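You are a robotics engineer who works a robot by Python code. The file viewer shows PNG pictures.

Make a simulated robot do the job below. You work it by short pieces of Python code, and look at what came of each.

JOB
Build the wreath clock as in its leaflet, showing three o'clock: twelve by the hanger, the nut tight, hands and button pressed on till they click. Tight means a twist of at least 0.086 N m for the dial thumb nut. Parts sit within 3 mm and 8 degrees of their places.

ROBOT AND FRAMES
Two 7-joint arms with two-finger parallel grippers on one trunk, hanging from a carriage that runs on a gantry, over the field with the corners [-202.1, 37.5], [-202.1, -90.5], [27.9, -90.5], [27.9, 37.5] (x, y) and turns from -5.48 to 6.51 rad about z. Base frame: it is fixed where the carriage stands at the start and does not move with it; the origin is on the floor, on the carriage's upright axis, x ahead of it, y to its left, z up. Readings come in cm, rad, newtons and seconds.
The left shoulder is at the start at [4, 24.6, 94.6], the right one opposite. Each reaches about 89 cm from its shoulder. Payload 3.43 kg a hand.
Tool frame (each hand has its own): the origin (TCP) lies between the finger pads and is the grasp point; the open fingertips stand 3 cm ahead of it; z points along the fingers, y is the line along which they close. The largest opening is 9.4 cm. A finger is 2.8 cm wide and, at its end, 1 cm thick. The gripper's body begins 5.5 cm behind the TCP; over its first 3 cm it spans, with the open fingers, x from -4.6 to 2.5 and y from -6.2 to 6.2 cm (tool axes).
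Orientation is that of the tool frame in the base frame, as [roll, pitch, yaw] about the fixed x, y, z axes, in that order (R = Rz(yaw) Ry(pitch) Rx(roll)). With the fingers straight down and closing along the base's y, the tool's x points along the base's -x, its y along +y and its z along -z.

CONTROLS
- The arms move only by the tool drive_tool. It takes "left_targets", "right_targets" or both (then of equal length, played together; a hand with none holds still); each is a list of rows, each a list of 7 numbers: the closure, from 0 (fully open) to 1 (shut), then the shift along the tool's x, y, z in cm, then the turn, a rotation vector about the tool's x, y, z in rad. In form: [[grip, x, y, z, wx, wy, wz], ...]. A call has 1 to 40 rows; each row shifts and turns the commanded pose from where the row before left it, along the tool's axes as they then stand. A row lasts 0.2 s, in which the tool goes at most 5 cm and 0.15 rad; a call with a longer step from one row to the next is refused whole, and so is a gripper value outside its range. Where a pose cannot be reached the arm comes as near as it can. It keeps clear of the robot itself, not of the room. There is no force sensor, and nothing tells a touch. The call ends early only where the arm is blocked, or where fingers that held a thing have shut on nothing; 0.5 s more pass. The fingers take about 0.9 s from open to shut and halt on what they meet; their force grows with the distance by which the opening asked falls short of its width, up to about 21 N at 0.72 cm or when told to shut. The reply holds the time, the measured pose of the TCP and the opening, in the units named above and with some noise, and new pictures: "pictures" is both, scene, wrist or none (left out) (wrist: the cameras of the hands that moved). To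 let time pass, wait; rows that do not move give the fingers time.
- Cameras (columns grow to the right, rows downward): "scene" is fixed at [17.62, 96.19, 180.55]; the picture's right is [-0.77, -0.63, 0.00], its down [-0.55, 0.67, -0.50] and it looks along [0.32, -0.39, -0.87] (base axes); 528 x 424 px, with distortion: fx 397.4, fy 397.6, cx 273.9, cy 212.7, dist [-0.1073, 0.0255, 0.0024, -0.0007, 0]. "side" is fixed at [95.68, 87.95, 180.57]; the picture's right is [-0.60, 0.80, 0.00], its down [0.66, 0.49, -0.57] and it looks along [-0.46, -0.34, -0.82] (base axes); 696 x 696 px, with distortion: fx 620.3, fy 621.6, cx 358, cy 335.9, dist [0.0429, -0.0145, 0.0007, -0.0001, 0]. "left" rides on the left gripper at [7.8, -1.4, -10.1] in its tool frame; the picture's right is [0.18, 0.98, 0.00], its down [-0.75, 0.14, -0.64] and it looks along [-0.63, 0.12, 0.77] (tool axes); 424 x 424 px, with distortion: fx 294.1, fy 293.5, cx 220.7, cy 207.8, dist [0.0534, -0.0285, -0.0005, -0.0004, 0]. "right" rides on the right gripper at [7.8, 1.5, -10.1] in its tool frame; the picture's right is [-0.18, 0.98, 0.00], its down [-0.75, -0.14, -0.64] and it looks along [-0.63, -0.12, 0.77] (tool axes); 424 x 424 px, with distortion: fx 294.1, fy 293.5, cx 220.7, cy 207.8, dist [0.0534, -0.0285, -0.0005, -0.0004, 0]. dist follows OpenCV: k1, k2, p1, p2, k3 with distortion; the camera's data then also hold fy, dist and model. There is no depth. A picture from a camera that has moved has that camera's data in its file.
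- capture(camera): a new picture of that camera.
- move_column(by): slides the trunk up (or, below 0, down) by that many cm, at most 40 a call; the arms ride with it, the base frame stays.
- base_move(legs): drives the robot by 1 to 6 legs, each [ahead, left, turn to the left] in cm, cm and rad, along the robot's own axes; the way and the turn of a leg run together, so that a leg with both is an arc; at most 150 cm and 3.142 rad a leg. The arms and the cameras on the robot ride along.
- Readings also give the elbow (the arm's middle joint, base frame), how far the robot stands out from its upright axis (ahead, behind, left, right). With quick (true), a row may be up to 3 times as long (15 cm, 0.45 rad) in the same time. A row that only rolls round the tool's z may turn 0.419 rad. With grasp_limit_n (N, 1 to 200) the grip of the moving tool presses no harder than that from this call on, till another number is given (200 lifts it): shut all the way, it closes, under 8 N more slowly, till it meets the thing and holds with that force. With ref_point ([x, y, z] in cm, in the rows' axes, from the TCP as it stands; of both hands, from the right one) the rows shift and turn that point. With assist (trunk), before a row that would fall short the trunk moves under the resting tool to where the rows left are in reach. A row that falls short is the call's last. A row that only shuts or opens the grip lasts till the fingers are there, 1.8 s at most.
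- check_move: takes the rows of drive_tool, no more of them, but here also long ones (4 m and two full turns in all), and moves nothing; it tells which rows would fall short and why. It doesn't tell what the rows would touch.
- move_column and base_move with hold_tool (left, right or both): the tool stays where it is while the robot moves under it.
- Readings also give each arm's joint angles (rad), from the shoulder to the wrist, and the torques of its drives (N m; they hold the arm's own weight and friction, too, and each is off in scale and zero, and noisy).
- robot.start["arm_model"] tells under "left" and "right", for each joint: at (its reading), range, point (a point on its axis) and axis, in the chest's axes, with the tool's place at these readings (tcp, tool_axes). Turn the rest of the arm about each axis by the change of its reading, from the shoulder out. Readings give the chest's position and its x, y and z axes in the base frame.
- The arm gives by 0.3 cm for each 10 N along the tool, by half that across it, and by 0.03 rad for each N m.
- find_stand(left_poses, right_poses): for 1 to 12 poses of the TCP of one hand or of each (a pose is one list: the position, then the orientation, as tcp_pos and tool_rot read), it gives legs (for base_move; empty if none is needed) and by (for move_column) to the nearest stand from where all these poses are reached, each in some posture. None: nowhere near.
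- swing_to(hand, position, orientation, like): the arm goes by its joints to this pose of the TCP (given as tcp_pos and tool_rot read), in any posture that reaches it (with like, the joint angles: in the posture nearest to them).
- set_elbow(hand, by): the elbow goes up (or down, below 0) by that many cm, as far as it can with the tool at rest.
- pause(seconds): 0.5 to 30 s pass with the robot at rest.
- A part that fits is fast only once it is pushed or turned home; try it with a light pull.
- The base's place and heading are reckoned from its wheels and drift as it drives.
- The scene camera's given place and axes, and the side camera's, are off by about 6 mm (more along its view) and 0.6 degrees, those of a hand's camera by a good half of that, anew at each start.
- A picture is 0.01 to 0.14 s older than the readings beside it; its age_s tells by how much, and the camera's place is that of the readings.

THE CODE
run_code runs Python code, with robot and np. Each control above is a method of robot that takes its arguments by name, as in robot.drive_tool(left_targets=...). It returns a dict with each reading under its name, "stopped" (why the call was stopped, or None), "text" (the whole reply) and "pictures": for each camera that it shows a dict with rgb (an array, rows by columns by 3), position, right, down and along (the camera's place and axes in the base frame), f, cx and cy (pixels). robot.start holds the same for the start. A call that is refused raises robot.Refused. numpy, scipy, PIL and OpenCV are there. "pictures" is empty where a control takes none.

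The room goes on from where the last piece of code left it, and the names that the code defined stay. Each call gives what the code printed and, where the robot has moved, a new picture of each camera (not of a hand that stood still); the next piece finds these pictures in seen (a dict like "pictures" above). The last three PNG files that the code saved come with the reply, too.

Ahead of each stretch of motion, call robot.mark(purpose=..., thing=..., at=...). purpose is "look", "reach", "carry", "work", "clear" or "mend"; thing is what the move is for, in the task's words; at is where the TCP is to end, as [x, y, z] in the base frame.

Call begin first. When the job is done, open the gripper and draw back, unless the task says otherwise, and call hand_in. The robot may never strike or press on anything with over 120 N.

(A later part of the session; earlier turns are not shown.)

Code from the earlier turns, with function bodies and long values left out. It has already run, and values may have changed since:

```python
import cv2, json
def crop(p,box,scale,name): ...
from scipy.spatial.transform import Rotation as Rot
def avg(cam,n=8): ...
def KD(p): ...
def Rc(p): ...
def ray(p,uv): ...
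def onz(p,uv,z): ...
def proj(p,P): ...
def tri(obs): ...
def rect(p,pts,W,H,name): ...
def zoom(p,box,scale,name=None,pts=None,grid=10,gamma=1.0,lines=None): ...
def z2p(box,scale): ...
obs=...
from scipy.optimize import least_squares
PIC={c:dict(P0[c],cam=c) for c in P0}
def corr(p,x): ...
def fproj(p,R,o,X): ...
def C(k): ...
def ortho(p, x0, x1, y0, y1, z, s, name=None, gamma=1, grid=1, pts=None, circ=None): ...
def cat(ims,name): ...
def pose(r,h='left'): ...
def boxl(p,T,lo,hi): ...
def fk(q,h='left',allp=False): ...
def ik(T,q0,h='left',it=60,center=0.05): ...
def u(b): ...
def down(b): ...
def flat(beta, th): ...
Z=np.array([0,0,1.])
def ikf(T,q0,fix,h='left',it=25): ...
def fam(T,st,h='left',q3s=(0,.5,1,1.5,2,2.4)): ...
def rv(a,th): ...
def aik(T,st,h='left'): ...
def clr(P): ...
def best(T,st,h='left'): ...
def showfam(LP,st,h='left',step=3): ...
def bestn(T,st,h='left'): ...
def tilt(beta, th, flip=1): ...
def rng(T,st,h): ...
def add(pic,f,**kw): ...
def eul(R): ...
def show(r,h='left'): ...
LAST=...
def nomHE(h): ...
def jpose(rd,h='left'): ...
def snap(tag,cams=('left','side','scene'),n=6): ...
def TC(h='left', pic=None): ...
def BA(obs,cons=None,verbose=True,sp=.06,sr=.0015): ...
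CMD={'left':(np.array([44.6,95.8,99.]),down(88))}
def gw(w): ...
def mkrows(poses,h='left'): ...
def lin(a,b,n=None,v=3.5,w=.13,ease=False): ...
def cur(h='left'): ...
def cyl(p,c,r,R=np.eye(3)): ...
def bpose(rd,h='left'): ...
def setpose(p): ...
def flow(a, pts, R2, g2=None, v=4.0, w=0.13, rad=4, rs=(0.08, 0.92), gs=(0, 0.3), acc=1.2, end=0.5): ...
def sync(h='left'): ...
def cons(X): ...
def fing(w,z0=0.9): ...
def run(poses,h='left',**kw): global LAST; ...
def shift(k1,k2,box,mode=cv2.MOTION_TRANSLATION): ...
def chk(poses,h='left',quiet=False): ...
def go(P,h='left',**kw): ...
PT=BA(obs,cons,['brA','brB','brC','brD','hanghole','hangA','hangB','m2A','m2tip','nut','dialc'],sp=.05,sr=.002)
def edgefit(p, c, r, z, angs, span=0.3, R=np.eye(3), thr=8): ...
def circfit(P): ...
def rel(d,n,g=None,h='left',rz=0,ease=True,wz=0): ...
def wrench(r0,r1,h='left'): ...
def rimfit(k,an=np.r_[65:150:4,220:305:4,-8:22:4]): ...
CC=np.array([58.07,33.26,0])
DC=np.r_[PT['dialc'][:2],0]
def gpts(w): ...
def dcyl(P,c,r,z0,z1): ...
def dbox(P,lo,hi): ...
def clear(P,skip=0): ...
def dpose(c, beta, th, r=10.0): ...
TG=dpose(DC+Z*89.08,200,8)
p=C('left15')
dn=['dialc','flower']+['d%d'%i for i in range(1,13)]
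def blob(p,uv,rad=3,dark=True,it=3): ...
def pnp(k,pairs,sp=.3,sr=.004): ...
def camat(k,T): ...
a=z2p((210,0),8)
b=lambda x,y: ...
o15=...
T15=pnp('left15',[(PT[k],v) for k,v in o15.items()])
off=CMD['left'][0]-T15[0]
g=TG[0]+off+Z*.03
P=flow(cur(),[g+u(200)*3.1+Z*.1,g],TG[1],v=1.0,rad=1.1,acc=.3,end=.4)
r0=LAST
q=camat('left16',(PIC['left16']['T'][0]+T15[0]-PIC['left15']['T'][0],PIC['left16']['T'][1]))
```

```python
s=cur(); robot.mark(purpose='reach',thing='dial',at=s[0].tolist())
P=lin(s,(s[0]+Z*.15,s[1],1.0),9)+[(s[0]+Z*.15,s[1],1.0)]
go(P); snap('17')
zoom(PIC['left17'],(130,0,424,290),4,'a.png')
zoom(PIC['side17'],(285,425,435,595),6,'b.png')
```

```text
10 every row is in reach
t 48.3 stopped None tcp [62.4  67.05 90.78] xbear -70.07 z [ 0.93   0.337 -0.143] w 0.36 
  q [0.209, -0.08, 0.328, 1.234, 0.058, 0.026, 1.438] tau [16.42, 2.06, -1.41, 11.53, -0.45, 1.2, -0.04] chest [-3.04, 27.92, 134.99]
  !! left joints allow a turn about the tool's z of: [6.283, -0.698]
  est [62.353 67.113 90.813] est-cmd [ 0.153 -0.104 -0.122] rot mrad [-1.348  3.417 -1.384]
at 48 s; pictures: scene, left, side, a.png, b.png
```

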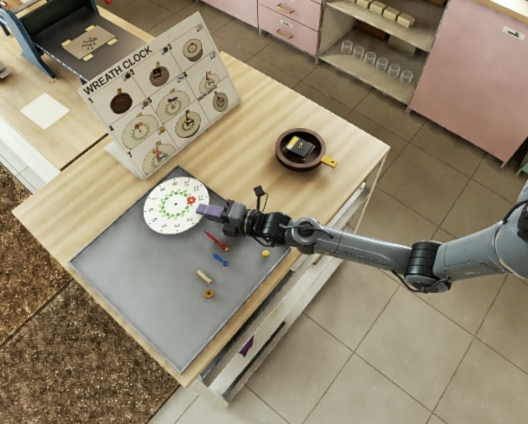

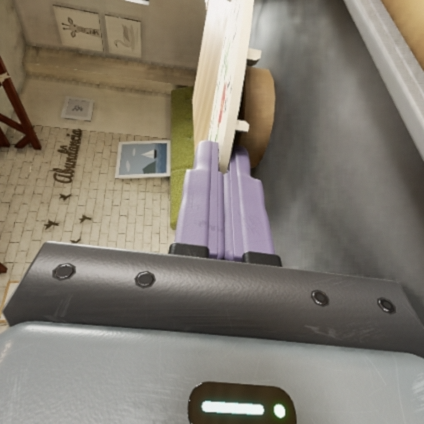

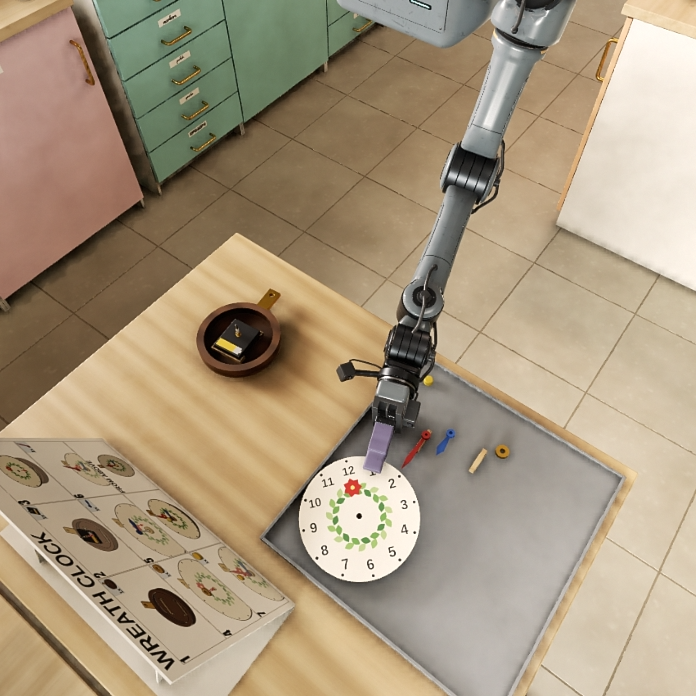

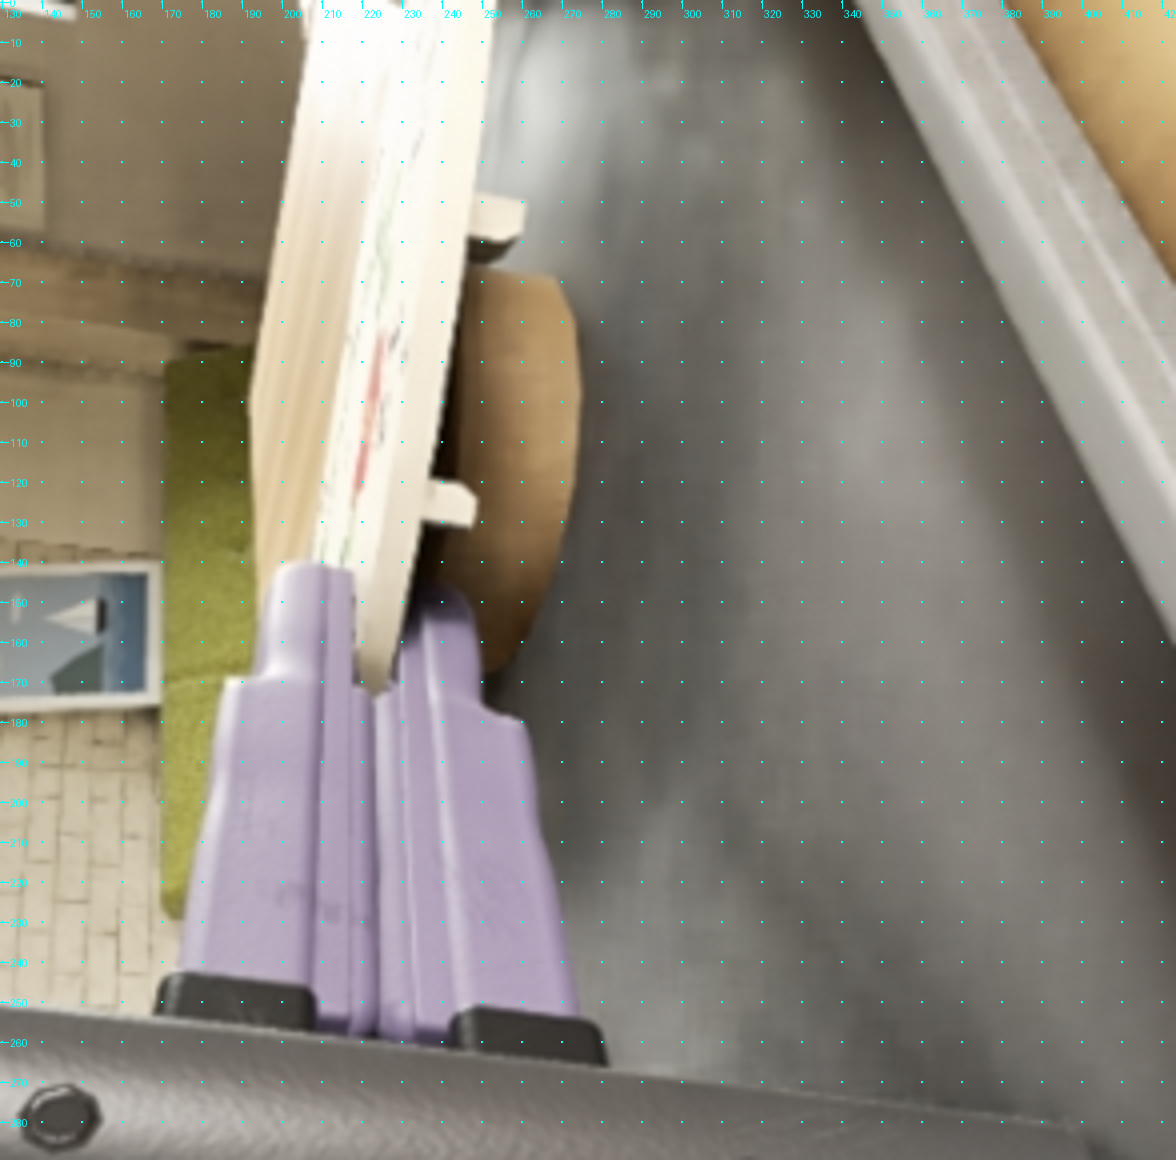

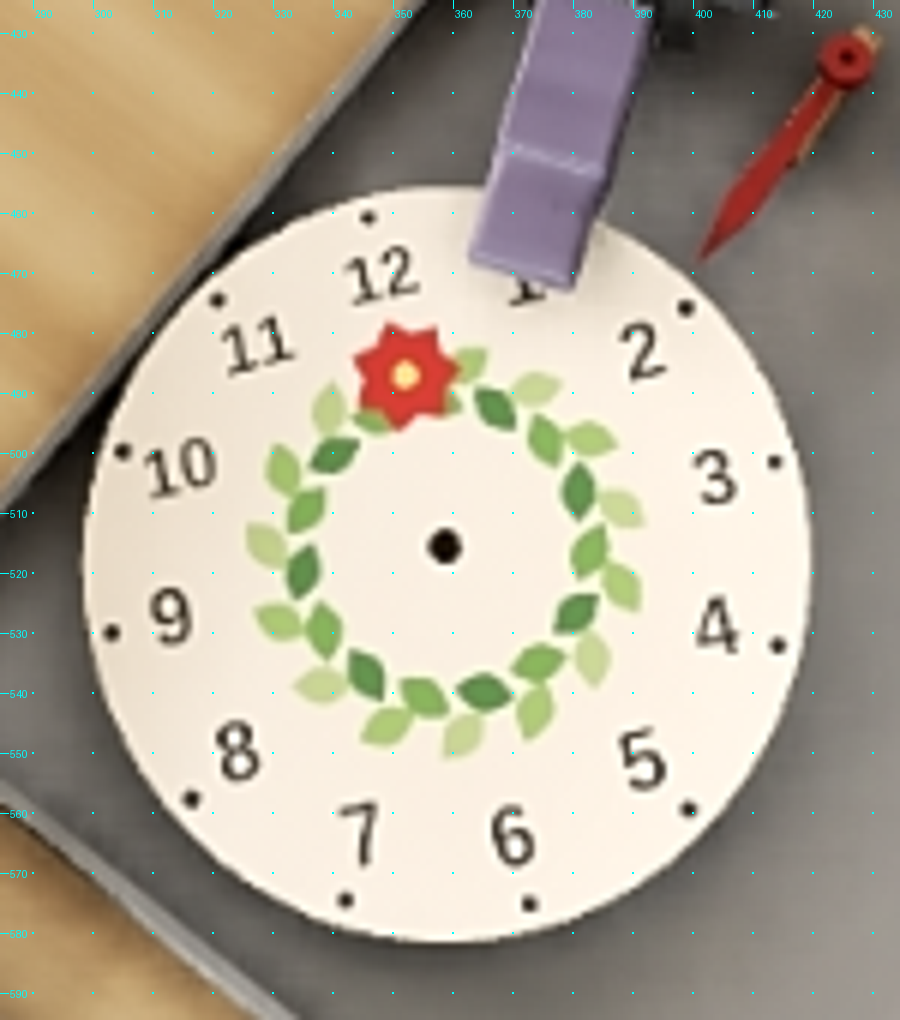

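```python
DM={k:8.46*u(-30*k) for k in range(1,13)}   # dial frame: x to twelve, z up, origin on the face
def dialfit(keys,T0,skip=(1,),rad={'side':3,'scene':2.0},verbose=True):
    T=T0
    for it in range(3):
        O=[]
        for k in keys:
            p=C(k); cam=p['cam']; gimg=p['rgb'].astype(float).mean(2)
            for j,X in DM.items():
                if j in skip: continue
                uv=proj(p,T[0]+T[1]@X)[0]
                # use only pixels that lie on the face
                x0,y0=int(round(uv[0])),int(round(uv[1])); XX,YY=np.meshgrid(np.arange(x0-4,x0+5),np.arange(y0-4,y0+5))
                n=proj(p,T[0]+T[1]@X*9/8.46)[0]-uv; ln=np.linalg.norm(n)
                m=(np.hypot(XX-uv[0],YY-uv[1])<=rad[cam])&(((XX-uv[0])*n[0]+(YY-uv[1])*n[1])/ln<ln-.8)
                w=-gimg[YY,XX]; bg=np.percentile(w[m],30); w=np.clip(w-bg-.25*(w[m].max()-bg),0,None)*m
                if w.sum()>0: O.append((p,X,np.array([(w*XX).sum(),(w*YY).sum()])/w.sum(),.15 if cam=='side' else .35))
        Rs={id(p):Rc(p) for p,_,_,_ in O}
        def mk(x): return T[0]+x[:3],Rot.from_rotvec(x[3:]).as_matrix()@T[1]
        def f(x):
            t,R=mk(x); return np.concatenate([(fproj(p,Rs[id(p)],p['position'],t+R@X)-uv)/s for p,X,uv,s in O])
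        s=least_squares(f,np.zeros(6),loss='cauchy',f_scale=1.5); T=mk(s.x)
    n=T[1][:,2]
    if verbose: print('dial face centre',T[0],'twelve %.2f'%(np.degrees(np.arctan2(T[1][1,0],T[1][0,0]))%360),'tilt %.2f toward %.0f'%(np.degrees(np.arccos(n[2])),np.degrees(np.arctan2(n[1],n[0]))%360),'res %.2f'%np.median(np.abs(s.fun)))
    return T
D16=dialfit(['side2','scene2'],(DC+Z*88.82,rv(Z,np.radians(230))),skip=())
D17=dialfit(['side17','scene17'],(DC+Z*89.35+u(20)*.15,rv(u(110),np.radians(8))@rv(Z,np.radians(230))))
OFFT=T15[0]-PIC['left15']['T'][0]
t,R=PIC['left17']['T']; t=t+OFFT; DH=(R.T@(D17[0]-t),R.T@D17[1]); print(DH)
rimfit('left14',np.r_[75:150:4,220:295:4,-20:30:4])
p=C('left14'); a=z2p((100,50),4.5)
add('left14',a,tip=(537,614)); add('side',z2p((190,280),8),tip=(365,356))
print(tri([(C(c),uv) for c,uv in obs['tip'].items()]),onz(p,obs['tip']['left14'],91.55),onz(C('side'),obs['tip']['side'],91.55))
for k in ['hanghole']: v=PT[k]-CC; print(np.degrees(np.arctan2(v[1],v[0]))%360)
v=(PT['hangA']+PT['hangB'])/2-CC; print(np.degrees(np.arctan2(v[1],v[0]))%360)
```

```text
dial face centre [71.395 70.428 88.828] twelve 229.99 tilt 0.07 toward 50 res 0.25
dial face centre [71.531 70.457 89.355] twelve 230.53 tilt 8.68 toward 20 res 0.21
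(array([-0.202, -0.089, 10.085]), array([[ 0.505,  0.863,  0.   ],
       [-0.007,  0.004, -1.   ],
       [-0.863,  0.505,  0.008]]))
left14 (array([58.053, 33.251,  7.474]), np.float64(0.007819617212977192), 47) rim centre [58.08  33.26  88.349] in tool [ 0.294 -0.046  3.883]
(array([57.969, 33.227, 91.707]), [0.04, 0.04]) [58.05  33.287 91.55 ] [57.92  33.098 91.55 ]
187.08891976346737
186.88315726054074
at 48 s; pictures: none, as the robot has not moved
```

```python
SH=np.array([58.04,33.26,0])
def tool_for_dial(c,tw,th):
    # tool pose that puts the face centre at c, twelve toward bearing tw, hand pitched th
    be=157.
    for _ in range(4):
        R=flat(be,th); x=(R@DH[1])[:,0]; be+=tw-np.degrees(np.arctan2(x[1],x[0]))%360
    R=flat(be,th); return np.array(c)-R@DH[0],R,be
t,R,be=tool_for_dial(SH+Z*92.9,187.05,5.0); print(t,be)
s=cur(); t=t+off
P=flow(s,[s[0]+Z*4.8,[t[0],t[1],95.6],t],R,v=2.6,acc=.5,rad=4,end=.4,rs=(.1,.92)); clear([(p[0]-off,p[1],p[2]) for p in [s]+P],skip=2)
robot.mark(purpose='carry',thing='dial',at=(t-Z*3.4).tolist())
go(P); snap('18',('left','side','scene','right'))
tt,RR=PIC['left18']['T']; tt=tt+OFFT
D18=dialfit(['side18','scene18'],(tt+RR@DH[0],RR@DH[1])); print(tt+RR@DH[0])
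zoom(PIC['left18'],(180,0,380,230),5,'a.png',gamma=.8)
```

```text
[48.732 37.065 93.69 ] 156.61296513092316
{'tray': (2.77, 3.3), 'rim': (2.84, 3.3), 'dial': (2.38, 3.3)}
19 every row is in reach
t 52.4 stopped None tcp [48.93 37.29 93.95] xbear -113.73 z [ 0.912 -0.401 -0.089] w 0.36 
  q [-0.229, -0.115, -0.026, 1.709, -0.4, -0.052, 1.428] tau [8.18, -2.87, -1.48, 11.38, -0.51, 1.29, -0.01] chest [-3.04, 27.93, 135.04]
  !! left joints allow a turn about the tool's z of: [5.236, -0.349]
  est [48.883 37.31  93.962] est-cmd [ 0.085  0.048 -0.011] rot mrad [-1.031  1.787 -5.565]
dial face centre [57.918 33.328 93.124] twelve 186.79 tilt 5.27 toward 337 res 0.45
[58.016 33.167 93.046]
at 52 s; pictures: scene, left, side, a.png
```

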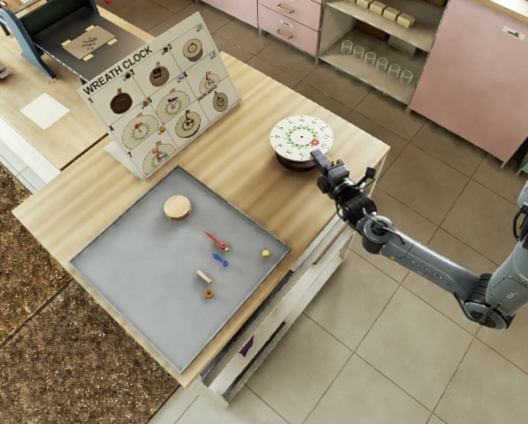

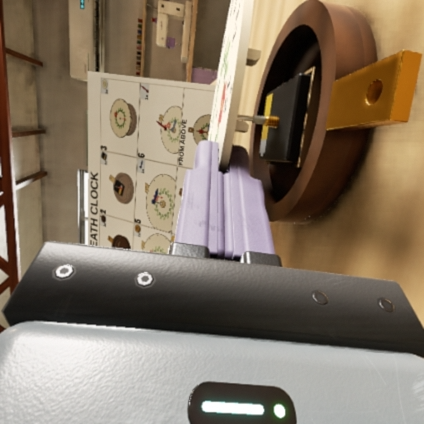

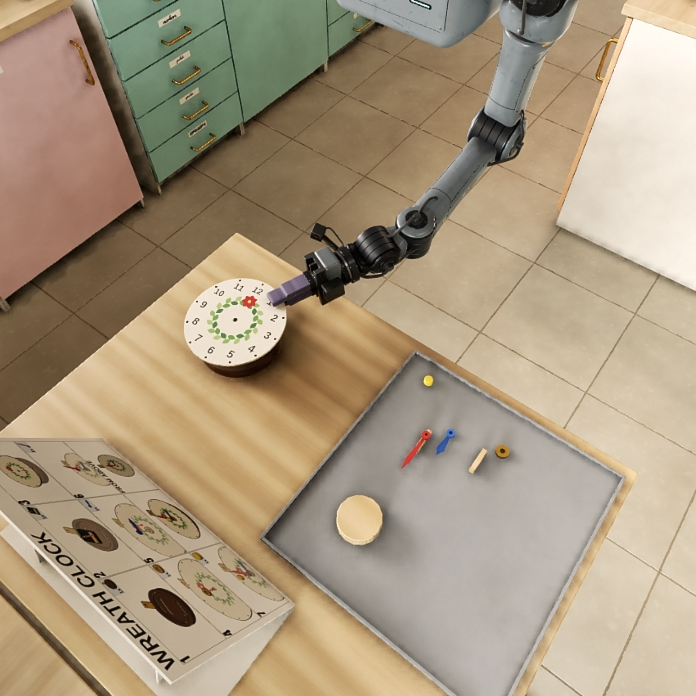

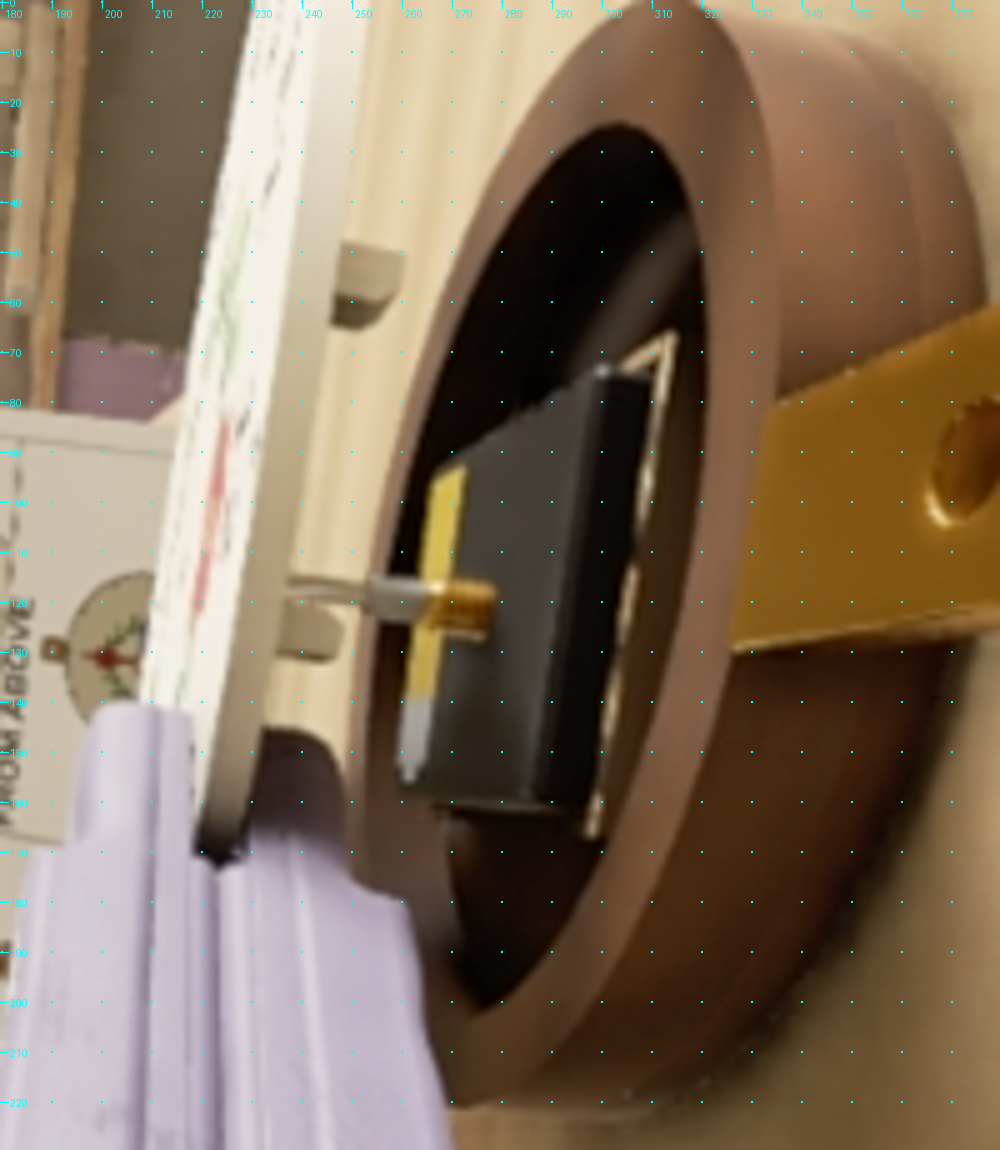

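```python
def pxedge(p,curve,span=4,thr=6):
    # refine projected curve points along their picture normals
    from scipy.ndimage import map_coordinates,gaussian_filter1d
    img=cv2.GaussianBlur(p['rgb'].astype(np.float32),(0,0),.5); out=[]
    for uv,tg in curve:
        n=np.array([-tg[1],tg[0]])/np.linalg.norm(tg); ss=np.linspace(-span,span,41); q=uv+ss[:,None]*n
        if q.min()<1 or q.max()>img.shape[0]-2: continue
        v=np.stack([map_coordinates(img[...,i],[q[:,1],q[:,0]],order=3,prefilter=False) for i in range(3)],1)
        g=np.linalg.norm(gaussian_filter1d(v,1.5,axis=0,order=1,mode='nearest'),axis=1)/(ss[1]-ss[0]); i=np.argmax(g)
        if 2<i<38 and g[i]>thr: out.append((q[i],n))
        else: out.append(None)
    return out
def pnp2(k,T0,pairs,arcs,sp=.3,sr=.003,span=4,verbose=True):
    # arcs: (centre, radius, angles) level circles in the world
    p=PIC[k]; tc=TC(); Rt=Rc(tc); x=np.zeros(6)
    def T(x): return T0[0]+x[:3],Rot.from_rotvec(x[3:]).as_matrix()@T0[1]
    def pr(x,X): tt,RR=T(x); return fproj(tc,Rt,tc['position'],(np.array(X)-tt)@RR)
    for it in range(2):
        E=[]
        for c,r,an in arcs:
            for a_ in an:
                X=np.array(c)+r*u(a_); uv=pr(x,X); e=pxedge(p,[(uv,pr(x,np.array(c)+r*u(a_+.5))-uv)],span if it==0 else 2)
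                if e and e[0]: E.append((X,*e[0]))
        XE=np.array([e[0] for e in E]); UE=np.array([e[1] for e in E]); NE=np.array([e[2] for e in E])
        def f(x):
            r=[((pr(x,XE)-UE)*NE).sum(1)/.6,x[:3]/sp,x[3:]/sr]
            if pairs: r.append((pr(x,[a for a,_ in pairs])-np.array([b for _,b in pairs])).ravel()/.7)
            return np.concatenate(r)
        s=least_squares(f,x,loss='cauchy',f_scale=1.5); x=s.x
    if verbose: print(k,'offset',x[:3],'mrad',x[3:]*1000,'n',len(E),'res %.2f'%(np.median(np.abs(s.fun[:len(E)]))*.6),np.round(s.fun[len(E)+6:]*.7,1))
    return T(x)
ZR=88.40; CC=np.array([58.07,33.26,0]); a=z2p((180,0),5)
T18=pnp2('left18',(tt,RR),[],[(CC+Z*ZR,7.5,np.r_[0:360:4][(np.abs(np.r_[0:360:4]-187)>14)])])
q=camat('left18',T18); Dc=T18[0]+T18[1]@DH[0]; Dr=T18[1]@DH[1]; print('dial by hand cam',Dc,np.degrees(np.arctan2(Dr[1,0],Dr[0,0]))%360)
for uv in [a(768,408),a(730,651),a(995,307),a(985,607)]:
    v=onz(q,uv,ZR)-CC; print('hanger edge',v@u(187),v@u(277))
for uv in [a(403,255),a(403,283),a(335,298),a(290,600),a(343,628),a(335,660)]:
    o,d=ray(q,uv); s_=np.linspace(5,25,4001); X=o+s_[:,None]*d; rr=np.linalg.norm(((X-Dc)@Dr)[:,:2],axis=1); i=np.argmax(rr<8.9); v=X[i]-CC
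    print('lug',(X[i]-Dc)@Dr,v@u(187),v@u(277))
zoom(q,(180,0,380,230),5,'a.png',gamma=.8,lines=[cyl(q,CC+Z*ZR,7.5),cyl(q,CC+Z*86.0,7.5),cyl(q,Dc,9,Dr),cyl(q,Dc-.4*Dr[:,2],9,Dr),cyl(q,Dc,.43,Dr),proj(q,[SH+Z*88.3,SH+Z*93.5])]+[cyl(q,SH+Z*z,r) for z,r in [(88.3,.4),(89.35,.4),(90.3,.3),(91.55,.18)]])
zoom(np.rot90(PIC['left18']['rgb'],-1),(165,75,365,225),6,'b.png',grid=0)
```

```text
left18 offset [-0.063  0.216  0.019] mrad [2.584 0.812 0.138] n 64 res 0.10 []
dial by hand cam [57.954 33.386 93.047] 186.74811120530612
hanger edge 7.279159814767989 1.2039034272373683
hanger edge 7.350082640058197 -1.1726871188772232
hanger edge 10.565688799151978 1.19831682087999
hanger edge 11.15628865163657 -1.1483070758958562
lug [ 8.743  1.642 -0.928] 8.904416835271318 1.4157829501019887
lug [ 8.783  1.417 -0.962] 8.944751801095903 1.1888542564534197
lug [ 8.82   1.185 -0.408] 8.932747248082203 0.9857374712464946
lug [ 8.809 -1.265 -0.449] 8.904497040315047 -1.4639977856596256
lug [ 8.785 -1.416 -0.956] 8.921733804123976 -1.6397471984229013
lug [ 8.735 -1.69  -0.942] 8.868937904768693 -1.9128495947339716
at 52 s; pictures: a.png, b.png
```

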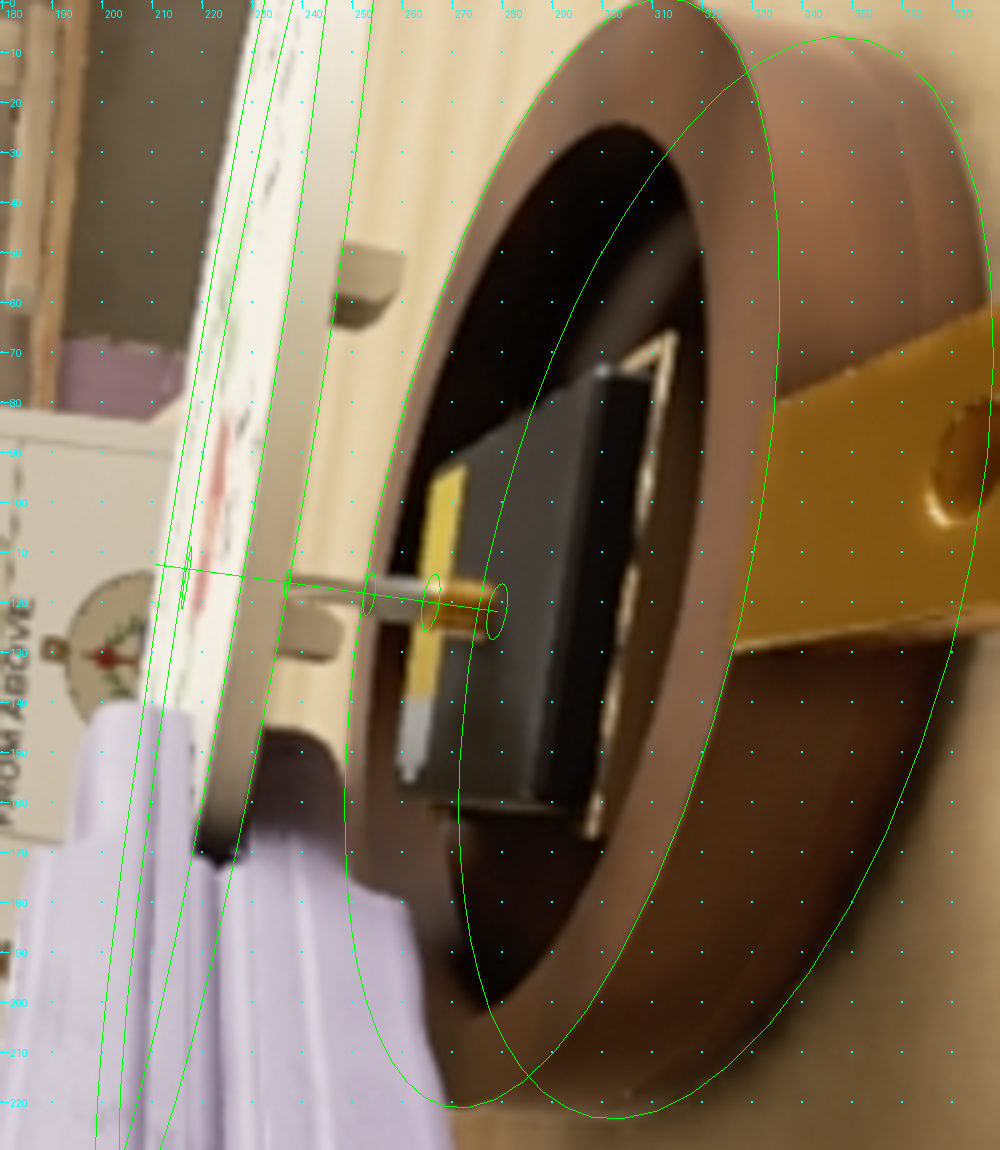

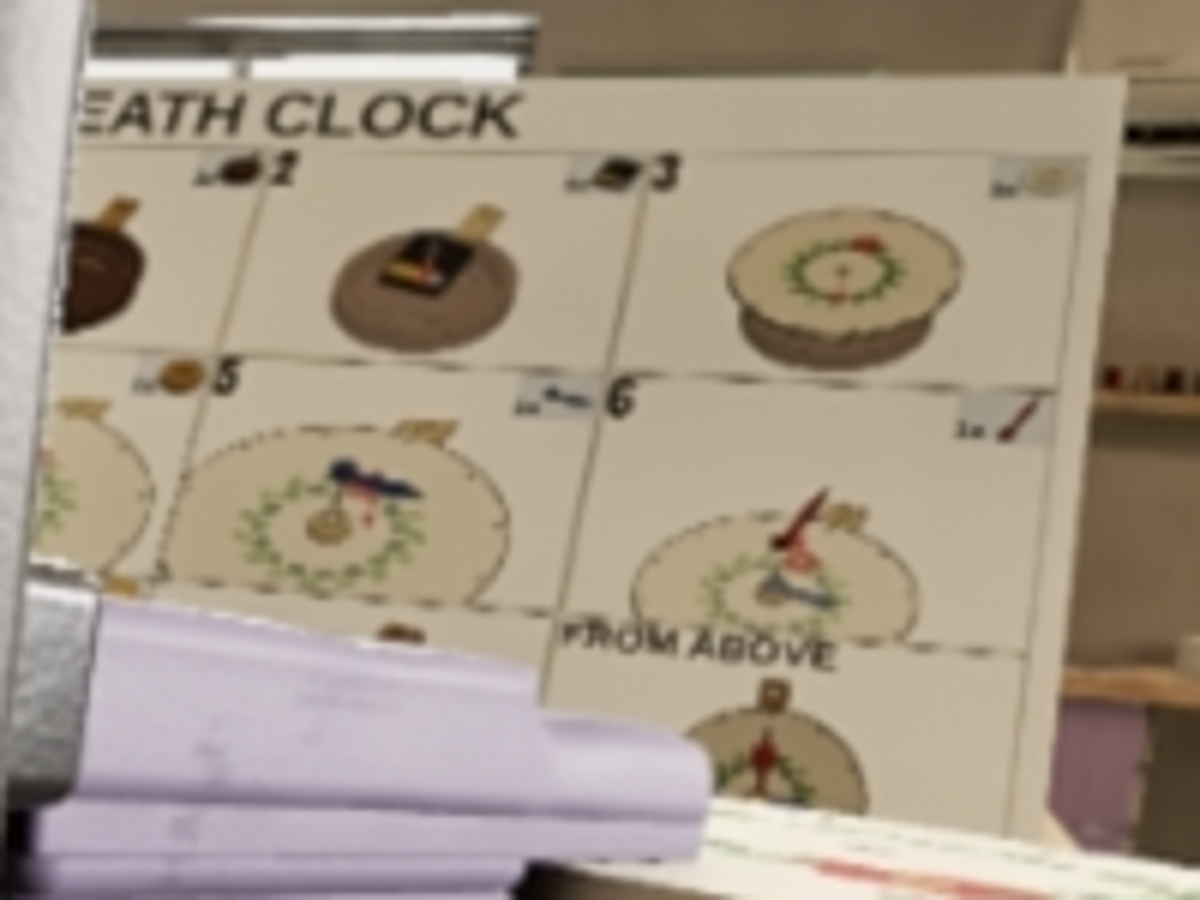

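```python
def about(s,c,Rw,d):  # turn pose s about world point c (command frame), then shift by d
    return (c+Rw@(s[0]-c)+np.array(d),Rw@s[1],s[2])
s=cur(); c=s[0]+s[1]@DH[0]
s1=about(s,c,rv(Z,np.radians(.5))@rv(u(67),np.radians(.4)),[.12,-.11,-.5])
P=lin(s,s1,2)+lin(s1,(s1[0]-Z*1.6,s1[1],1),4)
robot.mark(purpose='carry',thing='dial',at=(s1[0]-Z*3).tolist())
go(P); snap('19')
def dialstate(tag,prev,skip=(1,)):
    k='left'+tag; t,R=PIC[k]['T']; T=pnp2(k,(t+T18[0]-PIC['left18']['T'][0],R),[],[(CC+Z*ZR,7.5,prev),(CC+Z*86.0,7.5,np.r_[135:160:3,215:235:3])],sp=.12)
    Dc=T[0]+T[1]@DH[0]; Dr=T[1]@DH[1]; print('dial by hand cam',Dc,np.degrees(np.arctan2(Dr[1,0],Dr[0,0]))%360,'body low',(gpts(.4)@T[1].T+T[0])[:,2].min())
    D=dialfit(['side'+tag,'scene'+tag],(Dc,Dr),skip=skip); return T,D
T19,D19=dialstate('19',np.r_[100:172:4,204:280:4])
cat([zoom(PIC['left19'],(180,0,380,230),4.5,gamma=.8),zoom(PIC['side19'],(222,312,252,342),16),],'a.png')
```

```text
6 every row is in reach
t 53.9 stopped None tcp [49.05 36.97 91.85] xbear -113.16 z [ 0.916 -0.392 -0.09 ] w 0.36 
  q [-0.215, -0.119, -0.028, 1.639, -0.387, -0.002, 1.403] tau [7.73, -2.9, -1.44, 10.87, -0.54, 1.43, -0.12] chest [-3.03, 27.92, 135.04]
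  !! left joints allow a turn about the tool's z of: [5.236, -0.349]
  est [49.02  37.018 91.901] est-cmd [ 0.129 -0.05  -0.042] rot mrad [-3.135 -3.606 -4.661]
left19 offset [-0.128  0.046  0.039] mrad [0.553 2.99  0.051] n 28 res 0.18 []
dial by hand cam [58.016 33.28  90.991] 187.28980531807386 body low 87.8581400266183
dial face centre [58.086 33.266 91.088] twelve 187.28 tilt 5.47 toward 337 res 0.37
at 54 s; pictures: scene, left, side, a.png
```

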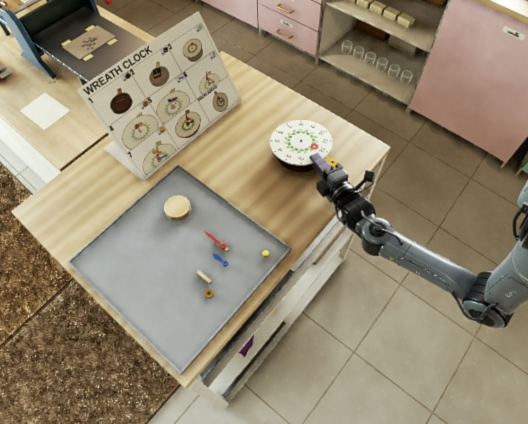

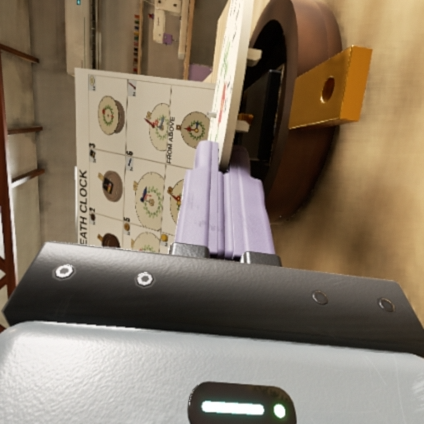

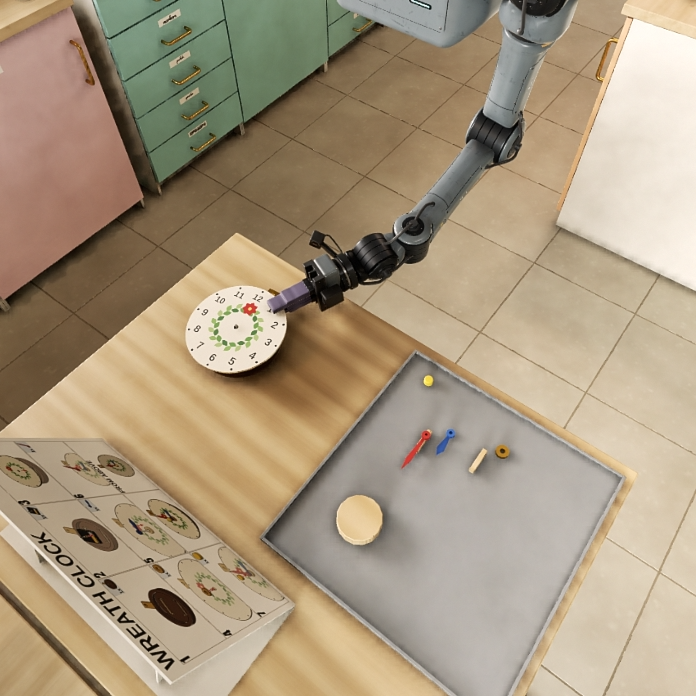

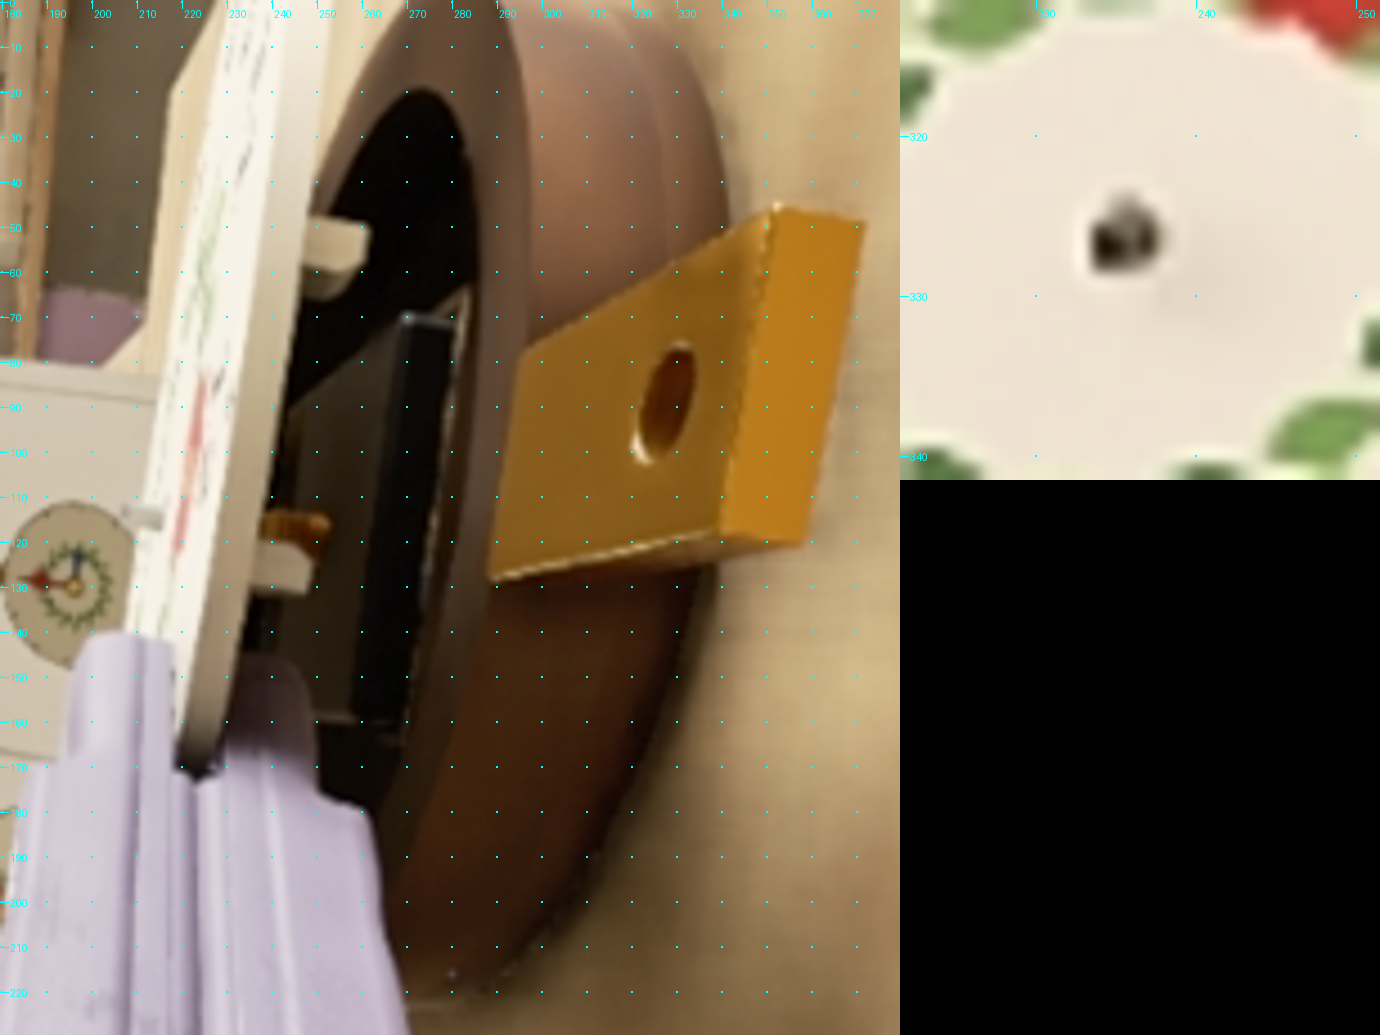

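```python
s=cur(); r0=LAST
robot.mark(purpose='carry',thing='dial',at=(s[0]-Z*1.5).tolist())
go(lin(s,(s[0]+[.02,0,-1.5],s[1],1),5,ease=True)); snap('20'); print(wrench(r0,LAST))
T20,D20=dialstate('20',np.r_[140:172:3,204:240:3])
cat([zoom(PIC['left20'],(160,0,360,230),4.5,gamma=.8),zoom(PIC['side20'],(222,312,252,342),16),],'a.png')
```

```text
5 every row is in reach
t 55.2 stopped None tcp [49.04 37.03 90.45] xbear -113.16 z [ 0.916 -0.392 -0.088] w 0.36 
  q [-0.204, -0.113, -0.026, 1.583, -0.389, 0.042, 1.391] tau [8.41, -2.83, -1.39, 10.92, -0.58, 1.06, 0.02] chest [-3.04, 27.93, 135.04]
  !! left joints allow a turn about the tool's z of: [5.411, -0.349]
  est [48.989 37.062 90.405] est-cmd [ 0.079 -0.006 -0.038] rot mrad [-4.049 -4.615 -5.143]
[-1.893  0.958  0.856]
left20 offset [-0.029 -0.072 -0.049] mrad [ 1.587  0.594 -0.427] n 33 res 0.32 []
dial by hand cam [58.068 33.172 89.432] 187.23316773487238 body low 86.25330362152923
dial face centre [58.049 33.183 89.475] twelve 187.32 tilt 5.21 toward 339 res 0.38
at 55 s; pictures: scene, left, side, a.png
```

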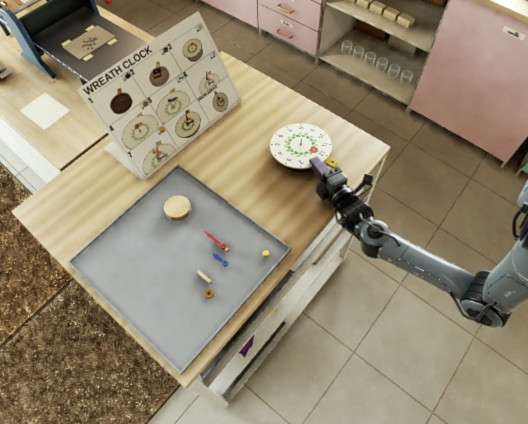

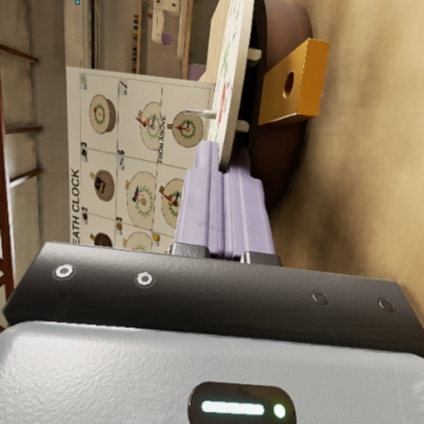

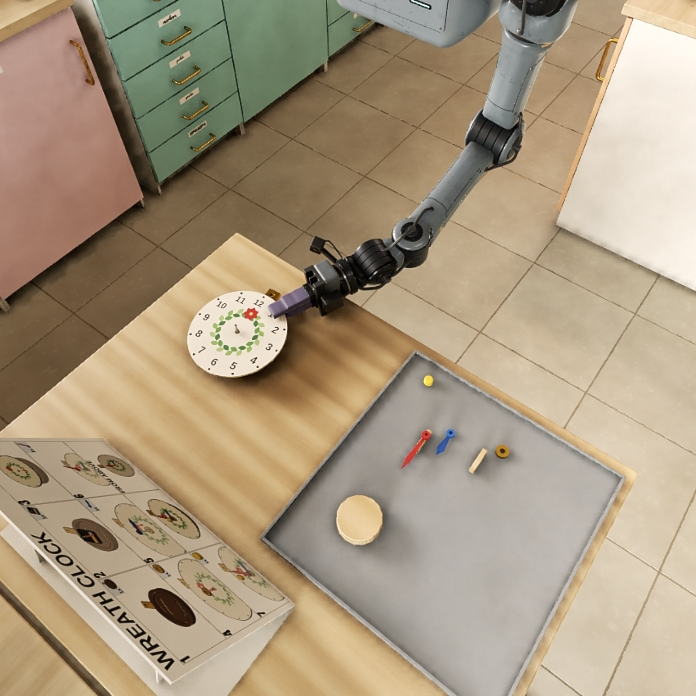

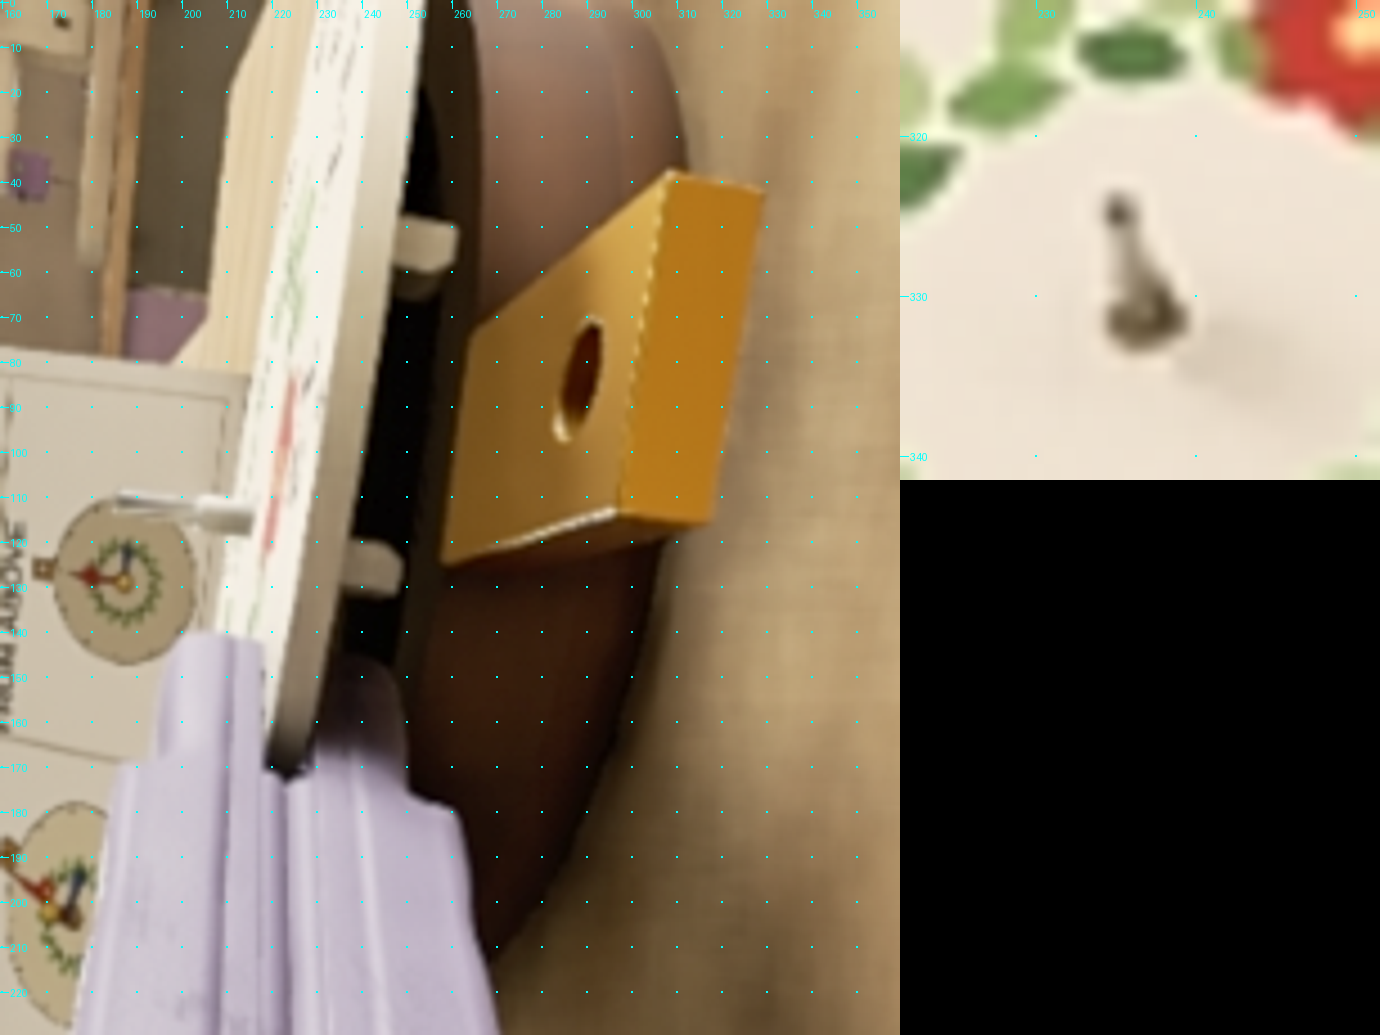

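```python
q=camat('left20',T20); a=z2p((160,0),4.5)
H=[onz(q,a(*uv),ZR)-CC for uv in [(471,333),(441,567),(668,170),(615,514)]]
for v in H: print('hanger edge',v@u(187),v@u(277))
Dc=T20[0]+T20[1]@DH[0]; Dr=T20[1]@DH[1]
for L in [[8.783,1.417,-.962],[8.82,1.185,-.408],[8.809,-1.265,-.449],[8.785,-1.416,-.956]]:
    v=Dc+Dr@L-CC; print('lug',v@u(187),v@u(277),v[2])
X=gpts(.4)@T20[1].T+T20[0]; tip=T20[0]+T20[1]@[0,1.2,3]; print('lower tip',np.linalg.norm(tip[:2]-CC[:2]),tip[2])
```

```text
hanger edge 7.200660946561519 1.3163466521100768
hanger edge 7.233287743647343 -1.1081699396478828
hanger edge 11.79918473941348 1.322574036020563
hanger edge 11.814550058052653 -1.0973822665740958
lug 8.846264934152313 1.4916274570896184 89.1481948982766
lug 8.836179245965516 1.2870193283217202 89.71400652111224
lug 8.828488357840019 -1.1620968667710332 89.79193413607784
lug 8.84751373354268 -1.337691283028407 89.29270409285267
lower tip 7.144519268213494 88.7814553186697
at 55 s; pictures: none, as the robot has not moved
```

```python
s=cur(); bk=-s[1][:,2].copy(); bk[2]=0; bk/=np.linalg.norm(bk)
robot.mark(purpose='carry',thing='dial',at=(s[0]+bk*.75).tolist())
P=[(s[0],s[1],gw(.8))]; P+=lin(P[-1],(s[0]+bk*.72+Z*.08,s[1],gw(.8)),3); P+=lin(P[-1],(s[0]+bk*.78+Z*.1,s[1],gw(4.4)),8)
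go(P); snap('21')
D21=dialfit(['side21','scene21'],(CC+Z*88.82,rv(Z,np.radians(187.1))))
cat([zoom(PIC['left21'],(160,0,360,230),4.5,gamma=.8),zoom(PIC['side21'],(180,280,310,390),7),],'a.png')
```

```text
12 every row is in reach
t 59.4 stopped None tcp [48.34 37.43 90.46] xbear -113.16 z [ 0.916 -0.392 -0.088] w 4.34 
  q [-0.225, -0.11, -0.023, 1.606, -0.394, 0.04, 1.396] tau [7.44, -3.78, -2.0, 10.69, -0.43, 1.02, -0.05] chest [-3.03, 27.92, 135.04]
  !! left joints allow a turn about the tool's z of: [5.411, -0.349]
  est [48.293 37.411 90.45 ] est-cmd [ 0.101  0.04  -0.093] rot mrad [-4.473 -4.017 -5.103]
dial face centre [57.994 33.242 88.824] twelve 187.23 tilt 0.24 toward 194 res 0.29
at 59 s; pictures: scene, left, side, a.png
```

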